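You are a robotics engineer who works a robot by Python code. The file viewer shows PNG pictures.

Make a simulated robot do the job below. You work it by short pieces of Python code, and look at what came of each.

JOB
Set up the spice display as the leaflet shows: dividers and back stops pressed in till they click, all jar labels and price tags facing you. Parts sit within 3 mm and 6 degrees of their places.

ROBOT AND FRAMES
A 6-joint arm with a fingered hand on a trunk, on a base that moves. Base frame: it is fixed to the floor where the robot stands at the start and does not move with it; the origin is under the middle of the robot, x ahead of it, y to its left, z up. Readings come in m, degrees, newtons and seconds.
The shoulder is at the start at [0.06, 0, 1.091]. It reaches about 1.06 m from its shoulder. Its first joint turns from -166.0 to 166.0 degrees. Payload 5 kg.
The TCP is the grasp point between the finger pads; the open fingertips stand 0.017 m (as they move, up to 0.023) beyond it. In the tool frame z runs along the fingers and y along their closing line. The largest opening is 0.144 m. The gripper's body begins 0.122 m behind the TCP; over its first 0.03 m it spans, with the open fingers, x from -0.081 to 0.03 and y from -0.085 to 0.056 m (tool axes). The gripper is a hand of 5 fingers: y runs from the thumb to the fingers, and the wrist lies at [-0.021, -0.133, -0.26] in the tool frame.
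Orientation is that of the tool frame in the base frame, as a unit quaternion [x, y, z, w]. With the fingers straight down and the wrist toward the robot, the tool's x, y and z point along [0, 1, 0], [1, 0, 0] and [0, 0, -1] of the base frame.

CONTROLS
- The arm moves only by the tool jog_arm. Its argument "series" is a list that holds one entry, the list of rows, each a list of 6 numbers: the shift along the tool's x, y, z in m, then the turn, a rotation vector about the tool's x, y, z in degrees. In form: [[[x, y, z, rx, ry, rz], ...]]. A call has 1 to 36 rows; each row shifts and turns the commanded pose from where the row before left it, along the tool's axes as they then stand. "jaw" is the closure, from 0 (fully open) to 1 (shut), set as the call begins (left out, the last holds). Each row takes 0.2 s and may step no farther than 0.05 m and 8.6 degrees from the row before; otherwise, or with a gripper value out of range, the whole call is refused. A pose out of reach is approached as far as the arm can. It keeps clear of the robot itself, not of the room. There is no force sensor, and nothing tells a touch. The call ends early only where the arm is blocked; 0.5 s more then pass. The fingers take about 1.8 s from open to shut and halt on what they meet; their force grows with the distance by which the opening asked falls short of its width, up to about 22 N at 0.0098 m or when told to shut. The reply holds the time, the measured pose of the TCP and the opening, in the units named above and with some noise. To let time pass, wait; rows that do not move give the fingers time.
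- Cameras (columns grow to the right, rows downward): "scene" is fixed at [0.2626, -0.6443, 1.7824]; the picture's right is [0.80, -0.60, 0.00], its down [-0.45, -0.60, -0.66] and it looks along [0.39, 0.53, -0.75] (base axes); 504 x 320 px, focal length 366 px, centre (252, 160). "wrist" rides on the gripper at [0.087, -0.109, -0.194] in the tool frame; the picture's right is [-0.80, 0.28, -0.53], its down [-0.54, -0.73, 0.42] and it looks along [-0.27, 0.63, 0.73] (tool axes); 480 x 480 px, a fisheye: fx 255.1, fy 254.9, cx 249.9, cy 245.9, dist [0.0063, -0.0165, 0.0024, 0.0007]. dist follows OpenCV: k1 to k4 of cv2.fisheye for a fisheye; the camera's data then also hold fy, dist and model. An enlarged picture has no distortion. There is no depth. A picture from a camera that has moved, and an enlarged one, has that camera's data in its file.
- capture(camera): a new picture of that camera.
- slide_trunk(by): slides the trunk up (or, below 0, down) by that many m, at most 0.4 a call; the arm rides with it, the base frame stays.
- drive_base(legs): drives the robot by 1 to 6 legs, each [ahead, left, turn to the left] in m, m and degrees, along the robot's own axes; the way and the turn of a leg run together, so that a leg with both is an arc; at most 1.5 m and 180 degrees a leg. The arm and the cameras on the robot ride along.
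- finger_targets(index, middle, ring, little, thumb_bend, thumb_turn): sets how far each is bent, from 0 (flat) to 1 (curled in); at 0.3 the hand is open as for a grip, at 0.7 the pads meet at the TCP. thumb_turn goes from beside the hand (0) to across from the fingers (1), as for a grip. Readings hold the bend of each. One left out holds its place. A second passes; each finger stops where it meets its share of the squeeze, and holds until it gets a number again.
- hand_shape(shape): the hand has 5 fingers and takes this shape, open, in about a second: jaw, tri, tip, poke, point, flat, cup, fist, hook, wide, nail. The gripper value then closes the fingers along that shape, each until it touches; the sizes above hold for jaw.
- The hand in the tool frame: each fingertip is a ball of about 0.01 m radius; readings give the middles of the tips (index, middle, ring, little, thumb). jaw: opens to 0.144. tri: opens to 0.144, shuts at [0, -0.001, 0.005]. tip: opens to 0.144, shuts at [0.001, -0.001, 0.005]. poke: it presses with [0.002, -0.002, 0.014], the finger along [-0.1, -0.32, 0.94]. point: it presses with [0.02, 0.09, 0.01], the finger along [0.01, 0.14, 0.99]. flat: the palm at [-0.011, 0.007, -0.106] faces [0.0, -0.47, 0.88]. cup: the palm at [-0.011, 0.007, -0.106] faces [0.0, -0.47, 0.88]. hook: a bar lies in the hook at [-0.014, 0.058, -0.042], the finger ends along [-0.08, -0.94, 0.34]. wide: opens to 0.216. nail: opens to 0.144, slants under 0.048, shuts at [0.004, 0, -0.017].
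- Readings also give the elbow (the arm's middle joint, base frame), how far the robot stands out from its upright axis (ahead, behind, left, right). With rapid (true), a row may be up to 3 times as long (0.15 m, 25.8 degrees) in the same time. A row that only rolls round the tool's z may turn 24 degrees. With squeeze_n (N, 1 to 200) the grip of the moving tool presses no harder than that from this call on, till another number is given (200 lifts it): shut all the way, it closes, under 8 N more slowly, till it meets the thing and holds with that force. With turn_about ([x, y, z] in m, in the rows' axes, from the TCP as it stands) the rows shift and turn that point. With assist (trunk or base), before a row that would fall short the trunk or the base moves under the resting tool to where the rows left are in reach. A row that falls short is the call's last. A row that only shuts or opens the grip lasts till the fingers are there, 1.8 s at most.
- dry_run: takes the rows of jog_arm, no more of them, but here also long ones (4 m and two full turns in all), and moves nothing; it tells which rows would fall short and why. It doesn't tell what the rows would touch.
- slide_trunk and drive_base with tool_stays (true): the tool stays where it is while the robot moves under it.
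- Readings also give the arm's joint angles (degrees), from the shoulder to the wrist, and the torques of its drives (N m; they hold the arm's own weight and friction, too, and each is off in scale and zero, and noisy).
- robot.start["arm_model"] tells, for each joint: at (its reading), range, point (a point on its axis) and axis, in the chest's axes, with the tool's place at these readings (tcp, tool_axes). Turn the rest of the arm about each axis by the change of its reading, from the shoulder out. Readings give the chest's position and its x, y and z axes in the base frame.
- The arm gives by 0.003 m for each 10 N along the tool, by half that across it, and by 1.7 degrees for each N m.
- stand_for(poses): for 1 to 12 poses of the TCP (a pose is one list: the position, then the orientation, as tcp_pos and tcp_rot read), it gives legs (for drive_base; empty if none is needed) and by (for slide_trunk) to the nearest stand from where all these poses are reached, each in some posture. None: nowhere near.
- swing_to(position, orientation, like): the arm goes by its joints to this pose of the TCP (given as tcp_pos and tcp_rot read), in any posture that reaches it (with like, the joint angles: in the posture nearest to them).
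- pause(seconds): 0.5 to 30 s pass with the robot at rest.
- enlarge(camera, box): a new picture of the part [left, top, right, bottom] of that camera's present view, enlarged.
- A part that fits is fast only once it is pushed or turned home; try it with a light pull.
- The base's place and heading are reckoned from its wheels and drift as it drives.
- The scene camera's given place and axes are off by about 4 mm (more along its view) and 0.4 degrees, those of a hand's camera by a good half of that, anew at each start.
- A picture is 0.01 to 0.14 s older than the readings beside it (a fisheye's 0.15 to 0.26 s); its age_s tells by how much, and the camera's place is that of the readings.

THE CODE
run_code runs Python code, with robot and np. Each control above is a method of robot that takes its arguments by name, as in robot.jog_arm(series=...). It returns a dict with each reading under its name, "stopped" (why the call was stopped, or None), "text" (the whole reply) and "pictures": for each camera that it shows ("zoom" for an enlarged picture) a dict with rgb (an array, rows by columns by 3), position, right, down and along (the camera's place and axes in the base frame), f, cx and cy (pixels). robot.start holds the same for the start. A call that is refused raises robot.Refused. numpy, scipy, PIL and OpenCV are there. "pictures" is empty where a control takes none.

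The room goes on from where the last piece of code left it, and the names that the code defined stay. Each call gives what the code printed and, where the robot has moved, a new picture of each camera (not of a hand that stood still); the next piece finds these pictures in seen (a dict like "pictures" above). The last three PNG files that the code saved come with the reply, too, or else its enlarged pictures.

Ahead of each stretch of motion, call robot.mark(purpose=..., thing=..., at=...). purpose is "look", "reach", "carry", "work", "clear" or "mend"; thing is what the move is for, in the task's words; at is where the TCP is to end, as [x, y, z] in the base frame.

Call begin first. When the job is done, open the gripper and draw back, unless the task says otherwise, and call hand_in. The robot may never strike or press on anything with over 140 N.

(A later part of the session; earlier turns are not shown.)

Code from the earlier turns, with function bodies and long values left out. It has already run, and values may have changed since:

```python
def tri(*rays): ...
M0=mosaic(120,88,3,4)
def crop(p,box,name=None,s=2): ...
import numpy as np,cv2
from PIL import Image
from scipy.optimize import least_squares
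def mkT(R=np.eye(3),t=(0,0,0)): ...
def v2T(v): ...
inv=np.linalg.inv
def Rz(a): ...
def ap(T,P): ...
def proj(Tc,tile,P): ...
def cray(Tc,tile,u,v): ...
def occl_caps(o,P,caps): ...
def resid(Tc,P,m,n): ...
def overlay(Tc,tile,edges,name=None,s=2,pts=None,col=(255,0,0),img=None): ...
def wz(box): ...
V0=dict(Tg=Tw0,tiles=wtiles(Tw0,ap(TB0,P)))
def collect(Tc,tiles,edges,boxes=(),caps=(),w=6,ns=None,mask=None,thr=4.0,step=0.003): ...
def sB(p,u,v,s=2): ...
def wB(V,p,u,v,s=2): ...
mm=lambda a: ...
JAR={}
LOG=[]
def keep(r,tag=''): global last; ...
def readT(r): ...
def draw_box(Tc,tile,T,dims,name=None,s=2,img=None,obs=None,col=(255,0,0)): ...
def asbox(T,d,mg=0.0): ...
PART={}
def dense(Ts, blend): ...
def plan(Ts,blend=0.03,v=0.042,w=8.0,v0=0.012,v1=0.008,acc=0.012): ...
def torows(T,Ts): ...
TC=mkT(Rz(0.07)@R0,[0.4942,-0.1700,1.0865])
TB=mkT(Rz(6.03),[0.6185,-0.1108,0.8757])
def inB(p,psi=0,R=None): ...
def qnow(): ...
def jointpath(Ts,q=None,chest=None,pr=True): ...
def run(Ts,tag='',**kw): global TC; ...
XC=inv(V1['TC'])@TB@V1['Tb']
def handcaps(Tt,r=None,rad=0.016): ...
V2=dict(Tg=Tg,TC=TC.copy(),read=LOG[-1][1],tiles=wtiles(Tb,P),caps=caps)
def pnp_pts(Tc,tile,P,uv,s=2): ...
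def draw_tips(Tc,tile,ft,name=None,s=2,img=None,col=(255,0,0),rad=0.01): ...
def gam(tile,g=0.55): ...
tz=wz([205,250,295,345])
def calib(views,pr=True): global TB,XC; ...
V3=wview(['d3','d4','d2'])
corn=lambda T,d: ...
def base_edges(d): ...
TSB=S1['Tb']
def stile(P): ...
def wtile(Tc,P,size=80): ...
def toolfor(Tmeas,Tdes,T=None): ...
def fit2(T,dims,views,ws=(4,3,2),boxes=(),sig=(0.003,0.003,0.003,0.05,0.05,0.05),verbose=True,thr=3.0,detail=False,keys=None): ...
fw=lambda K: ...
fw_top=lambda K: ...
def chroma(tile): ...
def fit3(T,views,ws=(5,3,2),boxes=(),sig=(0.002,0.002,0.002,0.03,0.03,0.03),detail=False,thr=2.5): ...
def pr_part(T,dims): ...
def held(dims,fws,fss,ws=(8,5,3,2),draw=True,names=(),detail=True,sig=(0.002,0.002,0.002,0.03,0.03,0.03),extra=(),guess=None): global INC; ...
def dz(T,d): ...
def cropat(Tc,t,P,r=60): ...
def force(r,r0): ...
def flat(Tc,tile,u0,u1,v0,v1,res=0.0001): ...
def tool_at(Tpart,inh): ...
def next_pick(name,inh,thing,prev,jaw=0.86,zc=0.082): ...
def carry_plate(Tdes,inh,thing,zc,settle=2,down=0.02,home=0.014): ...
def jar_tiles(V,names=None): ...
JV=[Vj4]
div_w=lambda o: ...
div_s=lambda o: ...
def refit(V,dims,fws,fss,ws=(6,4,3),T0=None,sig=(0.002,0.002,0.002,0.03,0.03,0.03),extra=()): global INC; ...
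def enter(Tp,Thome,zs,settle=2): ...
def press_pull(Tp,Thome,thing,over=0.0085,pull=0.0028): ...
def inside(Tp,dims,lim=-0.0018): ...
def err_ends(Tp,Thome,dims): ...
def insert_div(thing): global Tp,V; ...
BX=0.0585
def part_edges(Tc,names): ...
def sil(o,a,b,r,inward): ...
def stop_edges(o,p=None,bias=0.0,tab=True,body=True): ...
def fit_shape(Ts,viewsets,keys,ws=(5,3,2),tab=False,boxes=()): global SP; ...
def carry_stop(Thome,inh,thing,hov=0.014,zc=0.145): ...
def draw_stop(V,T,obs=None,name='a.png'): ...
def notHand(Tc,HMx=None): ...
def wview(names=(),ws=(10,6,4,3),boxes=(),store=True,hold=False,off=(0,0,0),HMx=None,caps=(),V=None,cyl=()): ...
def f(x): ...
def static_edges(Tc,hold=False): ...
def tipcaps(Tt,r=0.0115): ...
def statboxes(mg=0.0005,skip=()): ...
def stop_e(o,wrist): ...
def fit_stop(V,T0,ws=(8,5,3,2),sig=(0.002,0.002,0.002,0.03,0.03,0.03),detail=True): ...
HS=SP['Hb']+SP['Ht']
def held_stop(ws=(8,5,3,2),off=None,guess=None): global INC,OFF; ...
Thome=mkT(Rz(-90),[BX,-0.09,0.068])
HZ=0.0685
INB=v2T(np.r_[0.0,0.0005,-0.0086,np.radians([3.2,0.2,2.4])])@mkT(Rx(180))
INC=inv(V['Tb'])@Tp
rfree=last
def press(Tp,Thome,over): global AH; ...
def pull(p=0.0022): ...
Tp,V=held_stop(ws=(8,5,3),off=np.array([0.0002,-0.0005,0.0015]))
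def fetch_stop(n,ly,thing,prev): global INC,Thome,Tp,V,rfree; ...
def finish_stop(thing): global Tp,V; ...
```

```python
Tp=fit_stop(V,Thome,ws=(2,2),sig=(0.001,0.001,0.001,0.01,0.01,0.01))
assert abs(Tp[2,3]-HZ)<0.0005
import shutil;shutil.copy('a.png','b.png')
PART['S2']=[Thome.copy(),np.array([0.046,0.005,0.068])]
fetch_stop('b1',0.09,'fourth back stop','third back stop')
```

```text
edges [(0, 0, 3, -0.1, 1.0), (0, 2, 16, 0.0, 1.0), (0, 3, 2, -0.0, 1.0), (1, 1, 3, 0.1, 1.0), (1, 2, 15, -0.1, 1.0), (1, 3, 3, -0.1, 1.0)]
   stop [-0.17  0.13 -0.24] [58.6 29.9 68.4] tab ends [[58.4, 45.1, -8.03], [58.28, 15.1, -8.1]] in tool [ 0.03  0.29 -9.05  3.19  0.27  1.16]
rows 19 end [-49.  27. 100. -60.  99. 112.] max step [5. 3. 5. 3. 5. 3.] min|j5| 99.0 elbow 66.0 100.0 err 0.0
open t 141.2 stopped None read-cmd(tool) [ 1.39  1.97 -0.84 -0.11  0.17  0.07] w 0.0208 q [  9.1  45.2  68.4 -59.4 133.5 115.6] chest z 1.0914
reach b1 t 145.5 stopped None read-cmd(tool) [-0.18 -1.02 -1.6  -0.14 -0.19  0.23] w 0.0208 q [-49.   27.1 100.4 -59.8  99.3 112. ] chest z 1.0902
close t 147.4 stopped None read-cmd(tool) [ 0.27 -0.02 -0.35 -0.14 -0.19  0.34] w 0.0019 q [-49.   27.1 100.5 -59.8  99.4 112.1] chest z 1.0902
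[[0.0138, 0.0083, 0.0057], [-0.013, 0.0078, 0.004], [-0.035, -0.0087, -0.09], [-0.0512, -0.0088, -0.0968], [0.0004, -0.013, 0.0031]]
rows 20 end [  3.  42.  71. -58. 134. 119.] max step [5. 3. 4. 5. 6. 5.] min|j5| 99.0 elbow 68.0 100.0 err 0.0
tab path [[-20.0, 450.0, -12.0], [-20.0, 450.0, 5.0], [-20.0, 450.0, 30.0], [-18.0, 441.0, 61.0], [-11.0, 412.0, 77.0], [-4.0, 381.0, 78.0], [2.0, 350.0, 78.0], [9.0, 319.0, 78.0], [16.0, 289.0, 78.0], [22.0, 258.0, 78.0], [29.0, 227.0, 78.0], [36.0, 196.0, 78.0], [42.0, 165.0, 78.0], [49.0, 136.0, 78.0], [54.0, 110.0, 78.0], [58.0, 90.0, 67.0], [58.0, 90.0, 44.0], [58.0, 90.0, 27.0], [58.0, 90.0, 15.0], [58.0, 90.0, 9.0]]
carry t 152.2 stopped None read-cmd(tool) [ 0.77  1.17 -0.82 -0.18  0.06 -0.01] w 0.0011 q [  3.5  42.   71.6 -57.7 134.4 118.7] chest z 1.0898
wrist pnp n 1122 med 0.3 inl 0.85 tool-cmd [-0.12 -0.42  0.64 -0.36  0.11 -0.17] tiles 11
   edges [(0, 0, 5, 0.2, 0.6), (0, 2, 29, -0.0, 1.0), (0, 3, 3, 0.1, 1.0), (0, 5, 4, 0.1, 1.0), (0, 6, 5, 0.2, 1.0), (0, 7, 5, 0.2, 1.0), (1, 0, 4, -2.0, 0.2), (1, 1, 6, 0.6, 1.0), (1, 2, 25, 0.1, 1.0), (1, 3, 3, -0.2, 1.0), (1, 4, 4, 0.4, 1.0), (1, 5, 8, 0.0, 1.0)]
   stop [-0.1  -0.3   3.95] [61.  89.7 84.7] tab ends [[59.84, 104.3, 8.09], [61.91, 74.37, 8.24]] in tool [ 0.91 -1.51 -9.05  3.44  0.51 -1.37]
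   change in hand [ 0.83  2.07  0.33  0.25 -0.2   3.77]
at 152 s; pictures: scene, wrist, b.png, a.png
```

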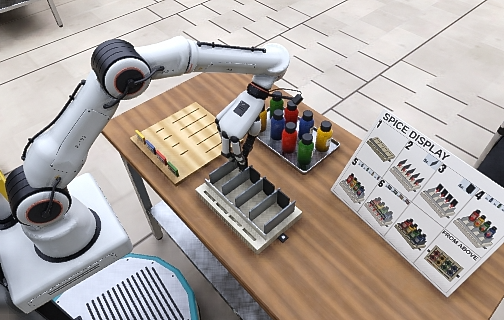

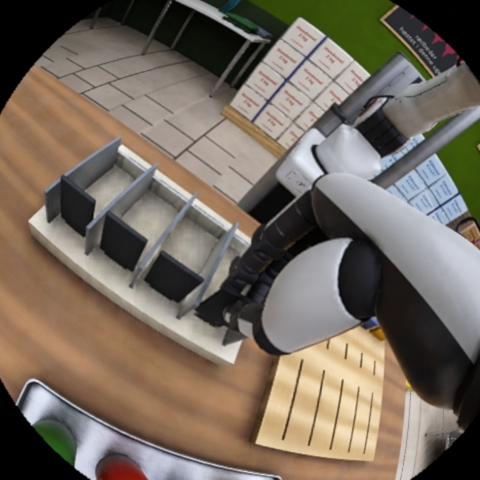

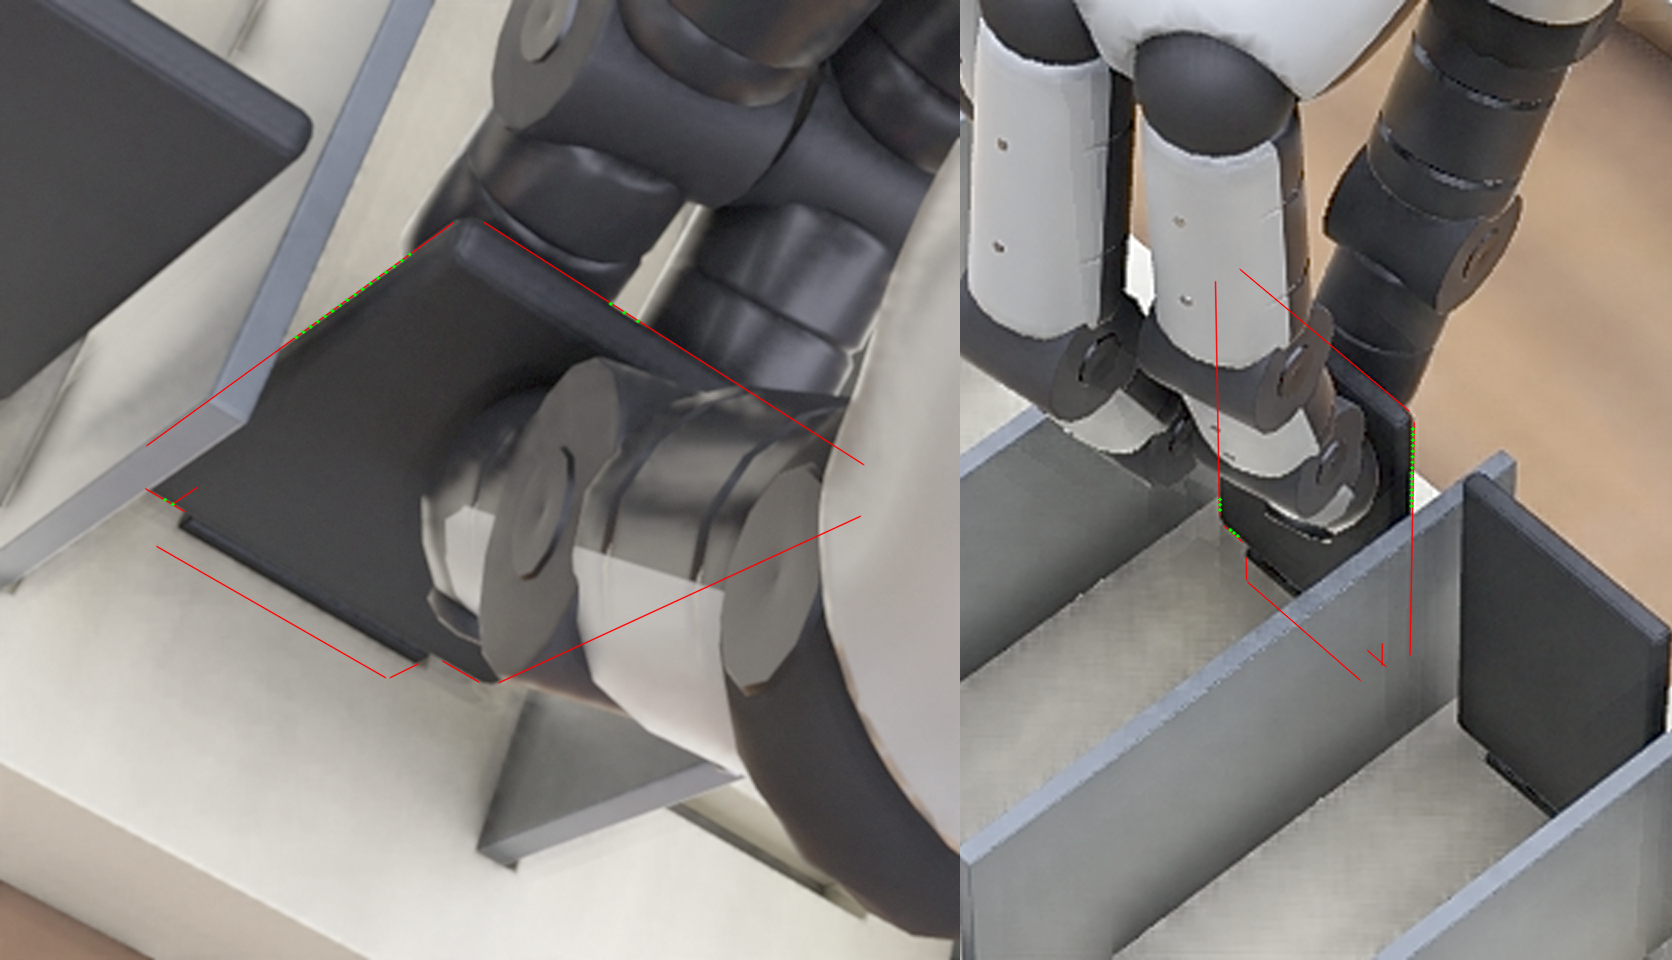

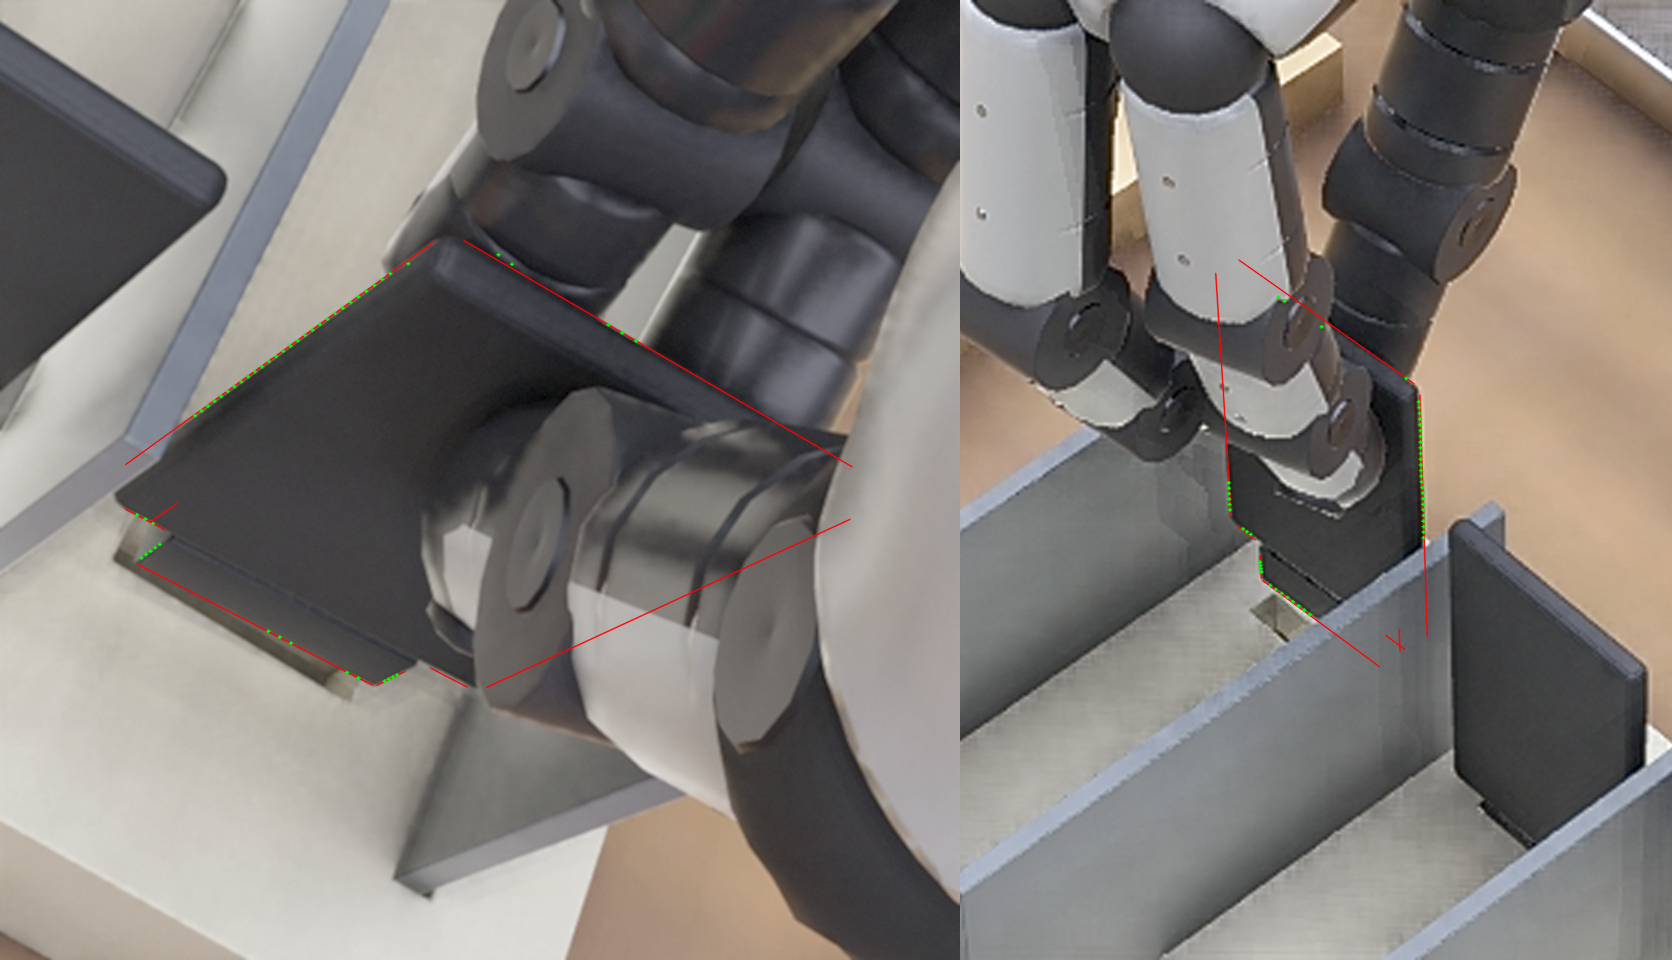

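```python
enter(Tp,Thome,[0.014,0.012]);Tp,V=held_stop(ws=(6,4,3,2))
if err_ends(Tp,Thome,(0.03,0.005,HS))<0.0013:
    enter(Tp,Thome,[0.0108,0.0094,0.0072,0.0048]);print('force',force(last,rfree))
    Tp,V=held_stop(ws=(5,3,2))
    if inside(Tp,(0.03,0.005,HS),-0.0015):
        robot.mark(purpose='work',thing='fourth back stop',at=list(dz(TC,Thome[2,3]-Tp[2,3])[:3,3]))
        press(Tp,Thome,0.0125);pull();Tp,V=held_stop(ws=(3,2,2),off=np.array([0.0002,-0.0006,0.0018]),guess=Thome)
```

```text
enter t 153.4 stopped None read-cmd(tool) [ 1.07 -0.4  -1.67 -0.28  0.31 -0.13] w 0.001 q [  4.4  42.3  71.7 -55.4 134.1 121.6] chest z 1.0899
wrist pnp n 1037 med 0.36 inl 0.82 tool-cmd [-0.25 -0.98  0.49 -0.31  0.21 -0.3 ] tiles 11
   edges [(0, 0, 7, 0.2, 0.6), (0, 2, 27, -0.0, 0.9), (0, 3, 2, 0.1, 1.0), (0, 5, 4, 0.2, 1.0), (0, 6, 2, 0.6, 1.0), (0, 7, 5, 0.3, 1.0), (1, 1, 4, 0.5, 1.0), (1, 2, 23, 0.2, 1.0), (1, 3, 3, 0.0, 1.0), (1, 4, 4, 0.2, 1.0), (1, 5, 7, 0.1, 1.0)]
   stop [ 0.04 -0.07  0.14] [58.9 90.1 80.5] tab ends [[58.96, 105.0, 3.95], [59.03, 75.0, 3.98]] in tool [ 0.96 -1.39 -8.89  3.43  0.48 -1.38]
   change in hand [ 0.04 -0.13 -0.16 -0.    0.03  0.01]
enter t 154.6 stopped None read-cmd(tool) [ 0.89  0.54 -1.48 -0.07  0.06 -0.12] w 0.001 q [  4.5  42.5  72.3 -54.  132.6 122.8] chest z 1.0899
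force [-0.   0.5 -0.8]
wrist pnp n 1100 med 0.33 inl 0.84 tool-cmd [-0.39  0.06  0.54 -0.18  0.06 -0.13] tiles 11
   edges [(0, 0, 7, 0.1, 0.7), (0, 2, 20, -0.1, 1.0), (0, 3, 1, 1.5, 0.0), (0, 5, 3, 0.2, 1.0), (0, 7, 4, 0.2, 1.0), (1, 1, 3, 0.4, 1.0), (1, 2, 18, 0.2, 1.0), (1, 3, 3, 0.0, 1.0), (1, 4, 3, 0.2, 1.0)]
   stop [ 0.15  0.2  -0.51] [57.6 90.1 73.7] tab ends [[57.93, 105.38, -2.78], [57.67, 75.38, -2.89]] in tool [ 0.98 -1.53 -9.24  3.45  0.41 -1.05]
   change in hand [ 0.03  0.16  0.35  0.02  0.06 -0.33]
press t 156.1 stopped None read-cmd(tool) [  0.39   0.9  -11.43   0.41   0.24   0.05] w 0.0018 q [  4.5  43.1  72.3 -53.  130.9 124.1] chest z 1.0912
   force [ -0.1   1.2 -27.3]
pull t 157.4 stopped None read-cmd(tool) [ 0.61 -1.03  0.18 -0.15  0.14 -0.04] w 0.0 q [  4.5  43.1  72.1 -53.8 132.2 123.1] chest z 1.0895
   force [-0.3  2.3  4.8]
wrist pnp n 1117 med 0.28 inl 0.84 tool-cmd [-0.09 -1.01  2.14 -0.32  0.08 -0.15] tiles 13
   edges [(0, 0, 5, -0.0, 0.8), (0, 2, 16, 0.0, 1.0), (0, 3, 1, 0.0, 1.0), (1, 1, 5, 0.1, 1.0), (1, 2, 15, 0.0, 1.0), (1, 3, 3, -0.0, 1.0)]
   stop [ 0.01 -0.    0.67] [58.4 89.9 68.9] tab ends [[58.19, 104.92, -7.57], [58.54, 74.92, -7.57]] in tool [ 0.83 -0.85 -9.1   3.45  0.62 -2.2 ]
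   change in hand [-0.16 -0.69 -0.1  -0.   -0.18  1.15]
at 157 s; pictures: scene, wrist, a.png
```

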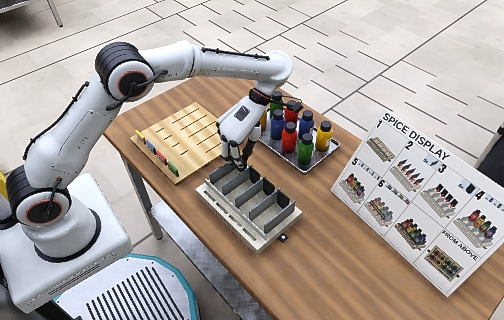

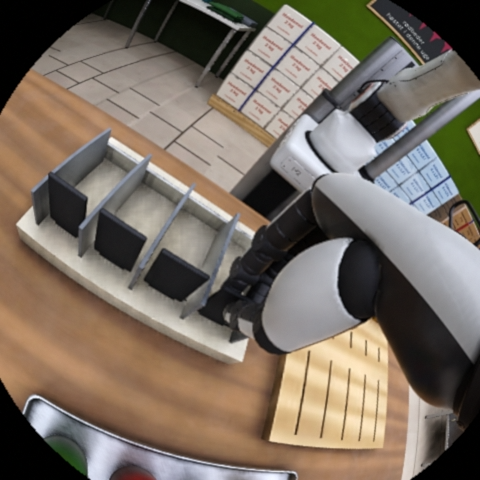

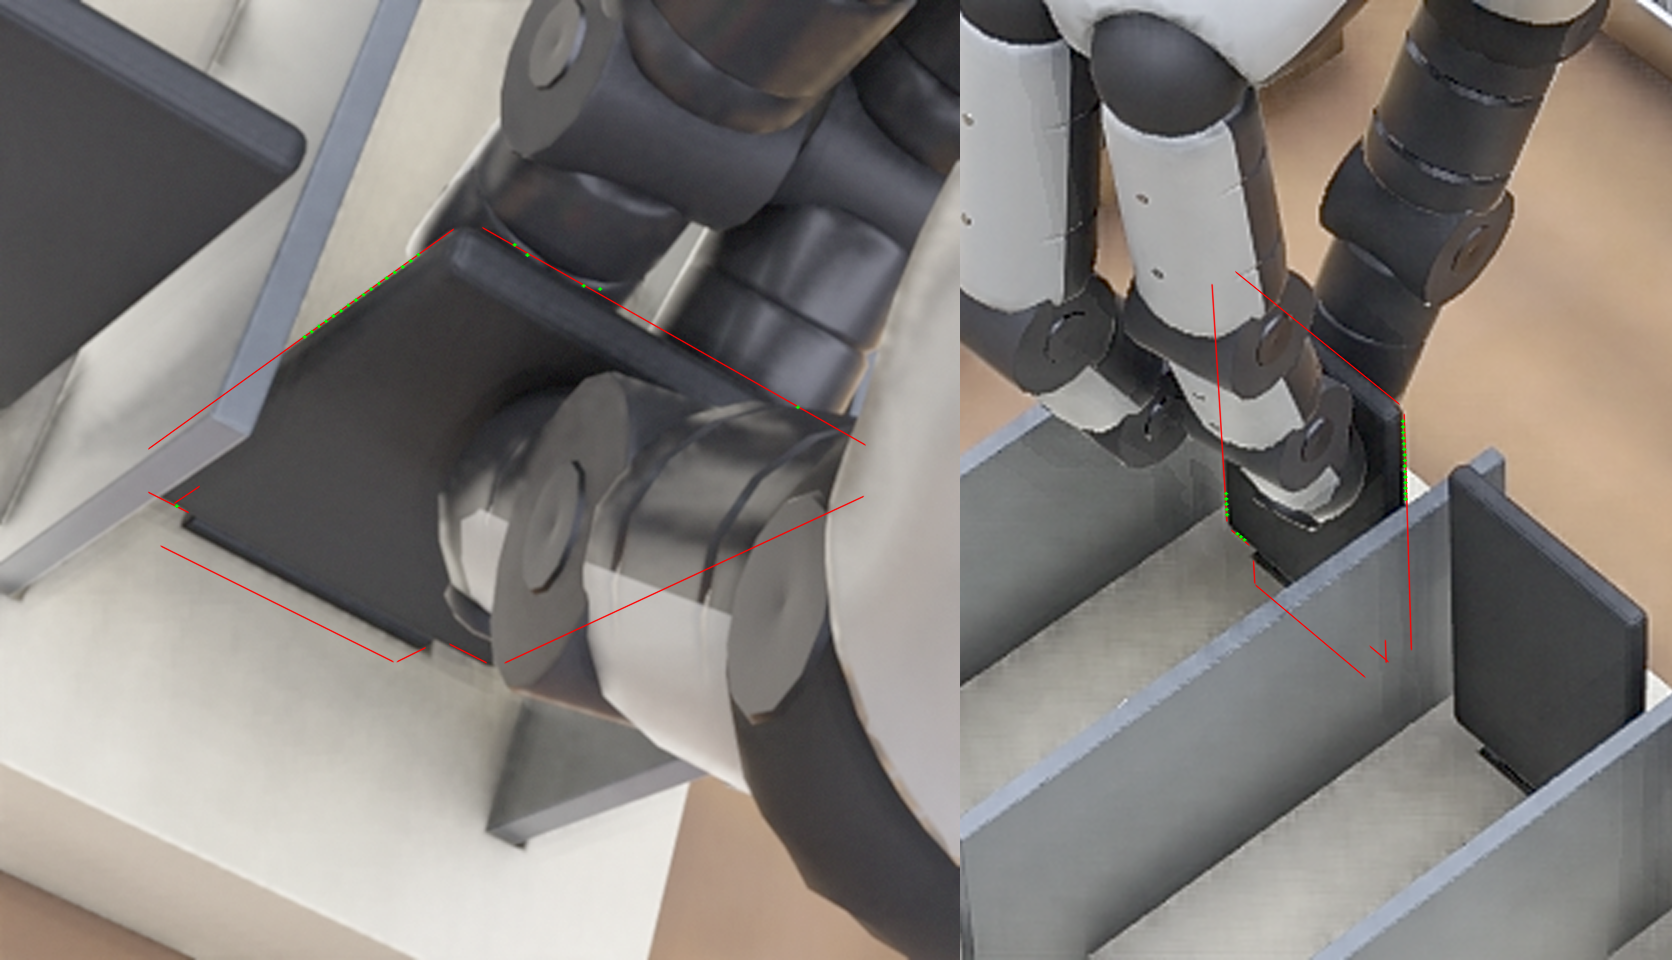

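```python
PART['S1']=[Thome.copy(),np.array([0.046,0.005,0.068])]
JP=dict(R=0.025,rc=0.017,hc=0.022,hs=0.036,H=0.112)
def ring(c,r,z,n=48,a0=0,a1=360): 
    t=np.radians(np.linspace(a0,a1,n+1));return np.c_[c[0]+r*np.cos(t),c[1]+r*np.sin(t),np.full(n+1,z)]
def jar_edges(o,p=None,full=False):
    """jar frame: origin at the middle of the cap's top, z up"""
    p=JP if p is None else p;E=[];az=np.arctan2(o[1],o[0]);dist=np.hypot(o[0],o[1])
    for r,z0,z1 in ((p['rc'],-0.003,-p['hc']+0.002),(p['R'],-p['hs']-0.004,-p['H']+0.008)):
        h=np.arccos(min(1,r/dist))
        for s in(1,-1):
            n=np.array([np.cos(az+s*h),np.sin(az+s*h),0]);E.append((n*r+[0,0,z0],n*r+[0,0,z1],-n,0,0,1))
    def arc(r,z,a0,a1,n):
        P=ring((0,0),r,z,n,np.degrees(az)+a0,np.degrees(az)+a1)
        return [(a,b,-np.r_[(a+b)[:2],0]/np.linalg.norm((a+b)[:2]),0,0,1) for a,b in zip(P,P[1:])]
    E+=arc(p['rc']-0.0006,-0.0006,110,250,14)
    if full: E+=arc(p['rc'],-p['hc'],-80,80,12)+arc(p['R'],-p['H']+0.002,-80,80,14)+arc(p['R'],-p['hs'],-80,80,14)
    return E
Cj=crop(M0,(700,0,1320,540));im=None
for n,p in JAR.items():
    Tl=inv(mkT(t=p))@TSB;im=overlay(Tl,gam(Cj,0.7),jar_edges(Tl[:3,3],full=True),'a.png',img=im)
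t=JV[0]['jt']['Y1'];Tl=inv(mkT(t=JAR['Y1']))@JV[0]['Tb'];overlay(Tl,gam(t,0.7),jar_edges(Tl[:3,3],full=True),'b.png')
print([list(v['jt']) for v in JV])
```

```text
[['Y1', 'B1', 'R1', 'G1', 'G2', 'R2', 'B2', 'Y2'], ['Y1', 'B1', 'R1', 'G1', 'G2', 'R2', 'B2', 'Y2'], ['Y1', 'B1', 'R1', 'G1', 'G2', 'R2', 'B2', 'Y2']]
at 157 s; pictures: a.png, b.png
```

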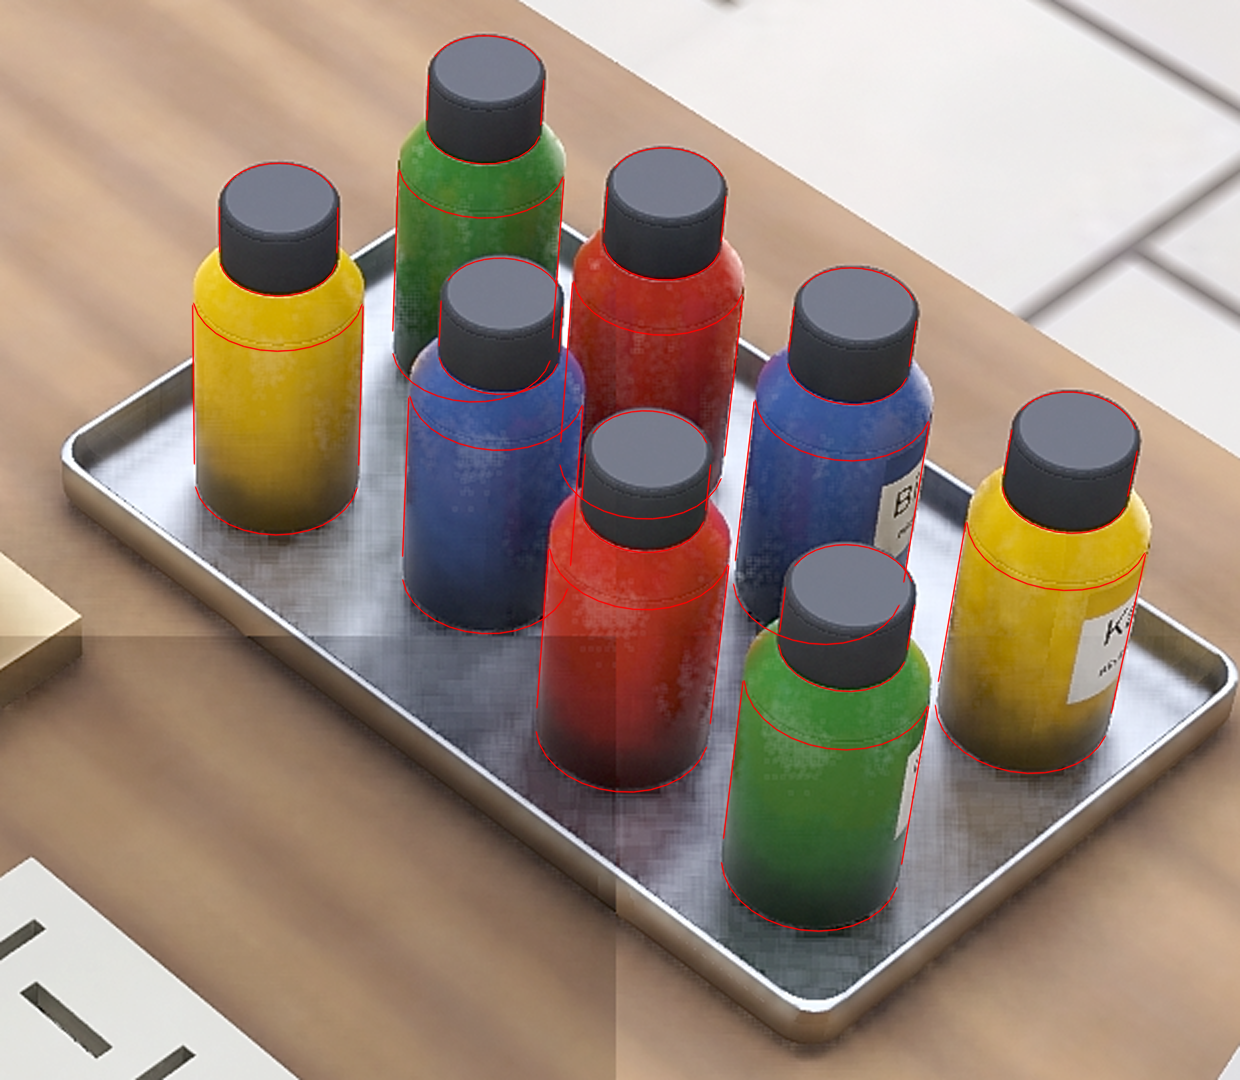

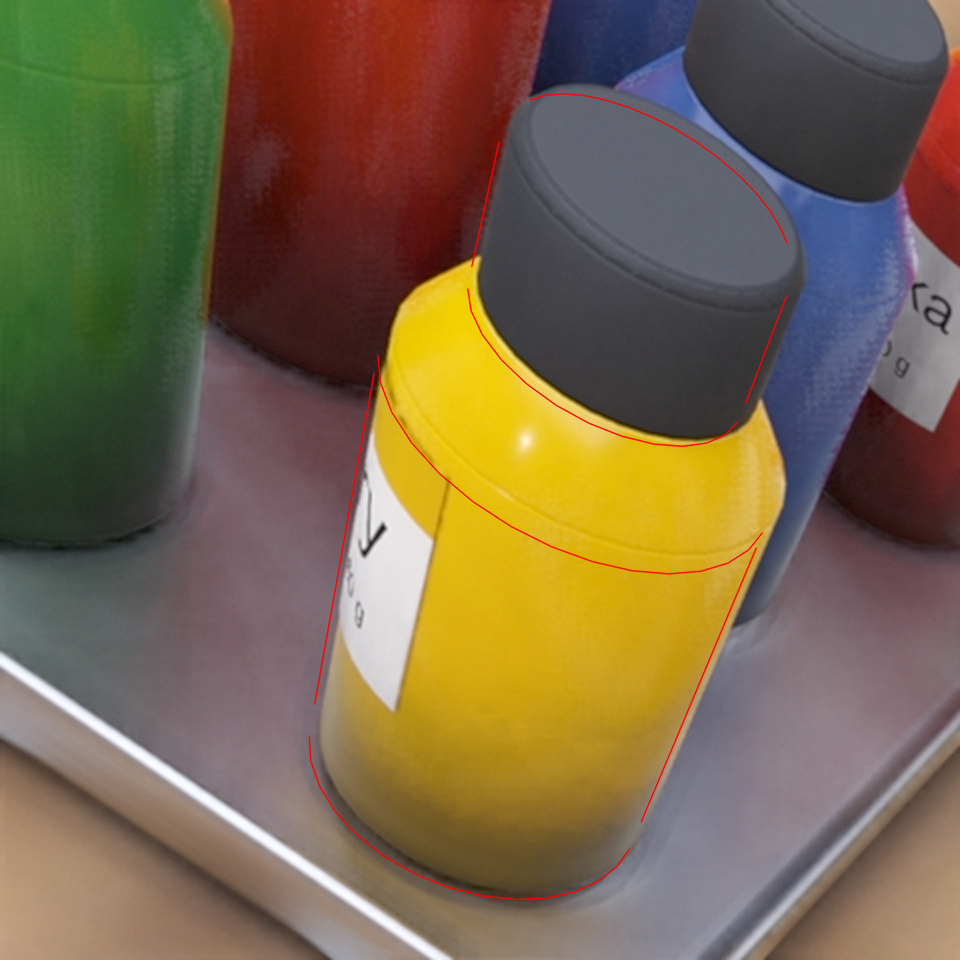

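```python
JVW=[dict(Tb=TSB,tiles=[M0],fix=True),dict(Tb=V0['Tb'].copy(),tiles=V0['jtiles'],fix=True),dict(Tb=V2['Tb'].copy(),tiles=V2['jtiles']),dict(Tb=V3['Tb'].copy(),tiles=V3['jtiles'])]+[dict(Tb=v['Tb'].copy(),tiles=list(v['jt'].values())) for v in JV]
def jarcaps(skip=None,mg=0.001):
    C=[]
    for n,p in JAR.items():
        if n!=skip: C+=[(p+[0,0,-0.012],p+[0,0,-0.03],0.0195+mg),(p+[0,0,-0.042],p+[0,0,-0.095],0.026+mg)]
    return C
names=list(JAR);zt0=0.0844
for n in names: JAR[n][2]=zt0
for w in (10,6,4,3):
    obs=[]
    for vi,v in enumerate(JVW):
        for j,n in enumerate(names):
            Tl=inv(mkT(t=JAR[n]))@v['Tb'];E=[e[:4] for e in jar_edges(Tl[:3,3])]
            o=collect(Tl,v['tiles'],E,(),[(a-JAR[n],b-JAR[n],r) for a,b,r in jarcaps(n)],w if vi else min(w,4),step=0.004,thr=6)
            if len(o['i']): o.update(vi=vi,j=j,P=o['P'][o['i']]);obs.append(o)
    def f(x):
        r=[];Tv=[v['Tb'] if v.get('fix') else v['Tb']@v2T(x[17+6*(vi-2):][:6]) for vi,v in enumerate(JVW)]
        for o in obs: r.append(resid(Tv[o['vi']],o['P']+JAR[names[o['j']]]+np.r_[x[2*o['j']:2*o['j']+2],x[16]],o['m'],o['n'])*o['f'])
        return np.concatenate(r+[x[17:]/np.tile([.0005]*3+[.002]*3,5)])
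    s=least_squares(f,np.zeros(17+30),loss='cauchy',f_scale=max(0.6,w/4),x_scale=1e-3)
    for j,n in enumerate(names): JAR[n]=JAR[n]+np.r_[s.x[2*j:2*j+2],s.x[16]]
    for vi,v in enumerate(JVW):
        if not v.get('fix'): v['Tb']=v['Tb']@v2T(s.x[17+6*(vi-2):][:6])
    print(w,np.median(abs(s.fun)))
print({n:mm(p).tolist() for n,p in JAR.items()})
def unwrap(Tj,Tc,tiles,caps=(),a0=-180,a1=180,k=3,R=0.0252):
    A,Zz=np.meshgrid(np.radians(np.arange(a0,a1,1/k)),np.linspace(-0.032,-0.088,130))
    Pl=np.stack([R*np.cos(A),R*np.sin(A),Zz],-1);P=ap(Tj,Pl);N=np.stack([np.cos(A),np.sin(A),0*A],-1)@Tj[:3,:3].T
    d=Tc[:3,3]-P;d/=np.linalg.norm(d,axis=-1,keepdims=True);ok=(d*N).sum(-1)>0.06
    if len(caps): ok&=~occl_caps(Tc[:3,3],P.reshape(-1,3),caps).reshape(ok.shape)
    out=np.zeros(A.shape+(3,),np.uint8)
    for t in sorted(tiles,key=lambda t:t['f']):
        q=proj(Tc,t,P)-0.5;H_,W_=t['rgb'].shape[:2];m=ok&(q[...,0]>1)&(q[...,0]<W_-2)&(q[...,1]>1)&(q[...,1]<H_-2)
        out[m]=cv2.remap(t['rgb'],q[...,0].astype(np.float32),q[...,1].astype(np.float32),cv2.INTER_CUBIC)[m]
    return out
def ticks(im,a0,k,step=30,label=''):
    im=im.copy()
    for a in range(int(np.ceil(a0/10))*10,int(a0+im.shape[1]/k),10):
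        x=int((a-a0)*k);cv2.line(im,(x,im.shape[0]-(14 if a%step==0 else 6)),(x,im.shape[0]),(0,255,255),1)
        if a%step==0: cv2.putText(im,str(a),(x+2,im.shape[0]-4),0,0.4,(0,255,255),1)
    cv2.putText(im,label,(2,14),0,0.5,(255,0,255),2);return im
rows=[]
for n in names:
    Tj=mkT(t=JAR[n]);cp=jarcaps(n,0.0)
    a=unwrap(Tj,TSB,[M0],cp,-150,-30)
    bs=[unwrap(Tj,v['Tb'],v['tiles'],cp,30,150) for v in (JVW[2],JVW[5],JVW[6])]
    rows.append(np.hstack([ticks(a,-150,3,label=n)]+[ticks(b,30,3) for b in bs]))
Image.fromarray(np.vstack(rows)).save('a.png')
```

```text
10 0.4424589915331345
6 0.356533026115215
4 0.3271115275613895
3 0.3068994472209229
{'Y1': [259.8, 221.7, 86.5], 'B1': [277.4, 149.4, 86.5], 'R1': [261.4, 77.8, 86.5], 'G1': [262.5, 5.8, 86.5], 'G2': [344.3, 222.7, 86.5], 'R2': [345.3, 150.8, 86.5], 'B2': [346.1, 78.7, 86.5], 'Y2': [351.2, 3.7, 86.5]}
at 157 s; pictures: a.png
```

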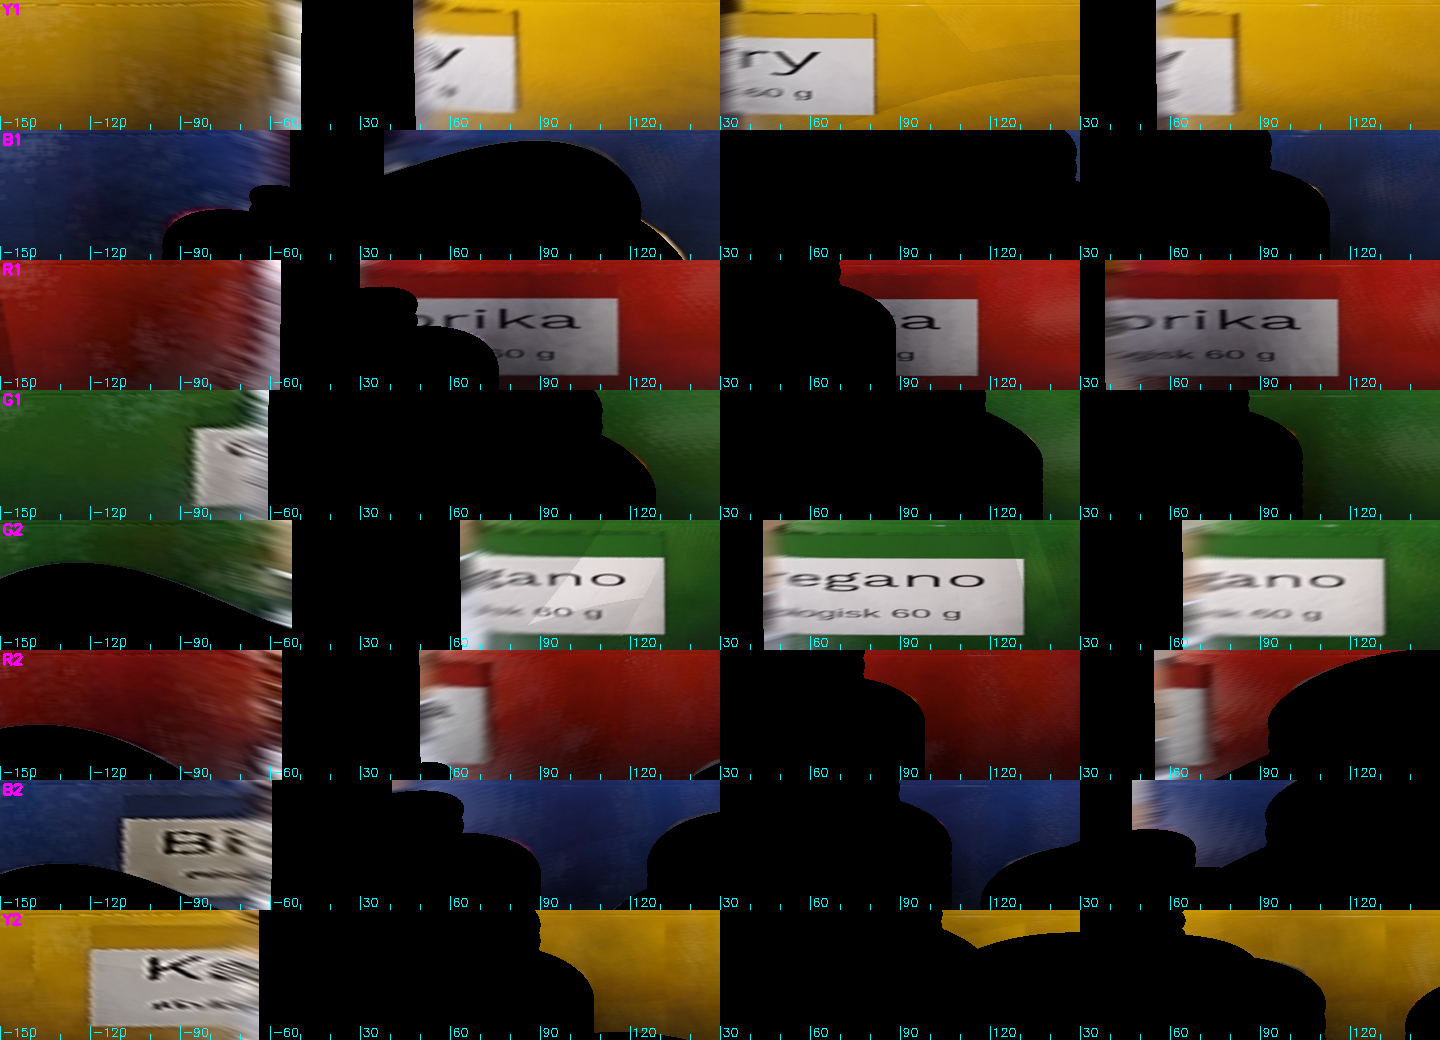

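```python
def onx(r,x): o,d=r;return o+d*(x-o[0])/d[0]
tb=wz([215,170,345,350]);Image.fromarray(cv2.resize(gam(tb,0.5)['rgb'],None,fx=2,fy=2,interpolation=cv2.INTER_CUBIC)).save('a.png')
w0=robot.start['pictures']['wrist']
Image.fromarray(cv2.resize(gam(w0,0.5)['rgb'][165:415,185:345],None,fx=4,fy=4,interpolation=cv2.INTER_CUBIC)).save('b.png')
c=ap(V['Tt'],[(0,0,-0.05)]);st=stile(c);Image.fromarray(cv2.resize(gam(st,0.55)['rgb'],None,fx=3,fy=3,interpolation=cv2.INTER_CUBIC)).save('c.png')
print(last['fingertips'])
print('jaw .86: DIP',mm(onx(cray(XC,tz,186,19),0.0225)),'thumb IP',mm(onx(cray(XC,tz,150,368),0.0115)),'thumb MP',mm(onx(cray(XC,tz,275,395),0.012)))
```

```text
[[0.0118, 0.0072, 0.0065], [-0.0115, 0.0079, 0.0057], [-0.0365, -0.0063, -0.093], [-0.0525, -0.0069, -0.0997], [0.0002, -0.0119, 0.0042]]
jaw .86: DIP [22.5 36.7 -5.8] thumb IP [ 11.5 -34.5 -20.6] thumb MP [ 12.  -46.5 -61. ]
at 157 s; pictures: a.png, b.png, c.png
```

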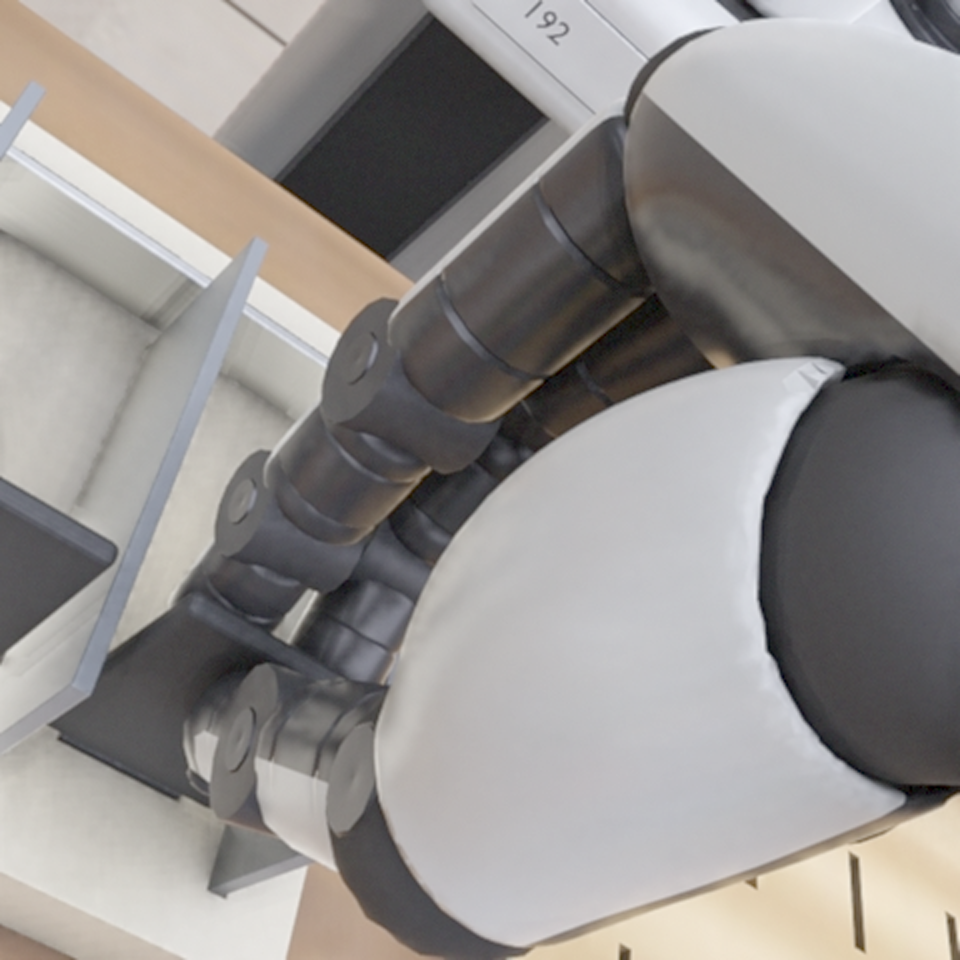

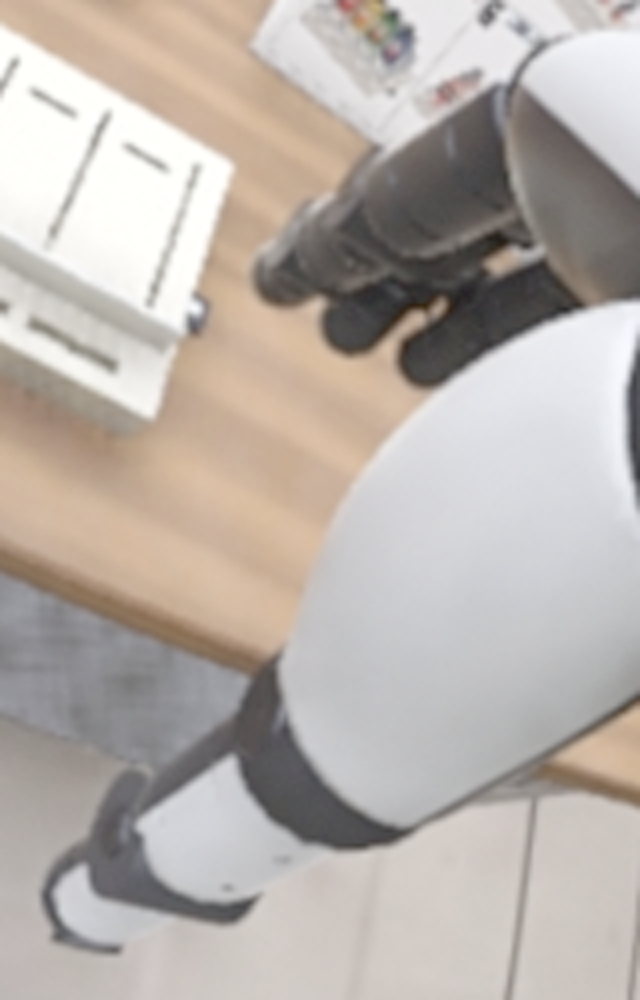

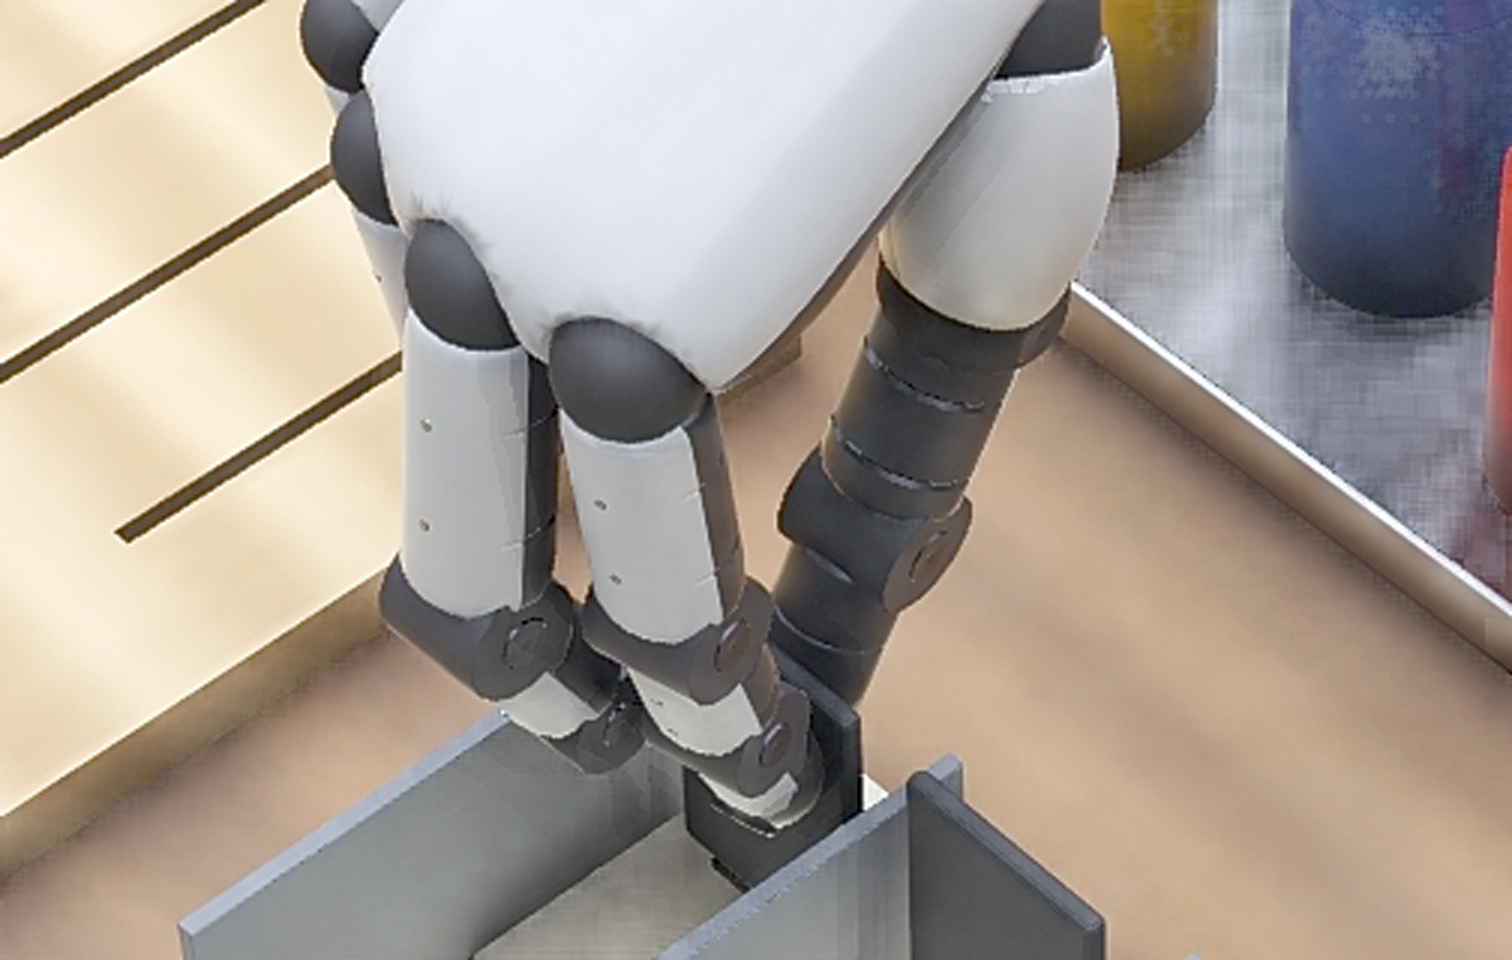

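```python
Ti=inv(V['Tt'])
for n,w,s in [('PIP',(357,357),(735,645)),('DIP',(241,501),(776,745)),('thumb IP',(238,738),(930,559)),('thumb MP',(355,778),(1050,325)),('MCP',(700,105),(630,380))]:
    x,e=tri(wB(V,tb,*w),sB(st,*s,3));print(n,mm(ap(Ti,x)),e)
print('mid PIP',mm(onx((ap(Ti,TSB[:3,3]),Ti[:3,:3]@sB(st,527,640,3)[1]),-0.004)),'mid DIP',mm(onx((ap(Ti,TSB[:3,3]),Ti[:3,:3]@sB(st,620,725,3)[1]),-0.002)))
bigV2=dict(f=None)
for t,l in LOG:
    if t in('tri','hover d5','open','close'): print(t,l['bend'][:2],l['bend'][4:],l['fingertips'][0],l['fingertips'][1],l['fingertips'][4])
    if t=='close': break
```

```text
PIP [ 26.4  27.7 -49. ] [0.0002, 0.0002]
DIP [ 23.8  15.8 -14.8] [0.0002, 0.0002]
thumb IP [ 13.  -26.7 -23.2] [0.0001, 0.0001]
thumb MP [ 18.  -45.9 -70.3] [0.0, 0.0]
MCP [  17.5   42.7 -110.9] [0.0002, 0.0002]
mid PIP [ -4.   46.5 -37.7] mid DIP [-2.  28.4 -6.7]
tri [0.31, 0.3] [0.31, 0.97] [0.0118, 0.0807, 0.0061] [-0.0126, 0.0818, 0.0058] [0.0, -0.0827, 0.0026]
hover d5 [0.65, 0.65] [0.65, 1.0] [0.0117, 0.0185, 0.0054] [-0.0121, 0.0207, 0.006] [-0.0004, -0.0208, 0.0039]
close [0.7, 0.7] [0.7, 1.0] [0.0128, 0.0099, 0.0053] [-0.0119, 0.0089, 0.0066] [0.0002, -0.0107, 0.0036]
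at 157 s; pictures: none, as the robot has not moved
```

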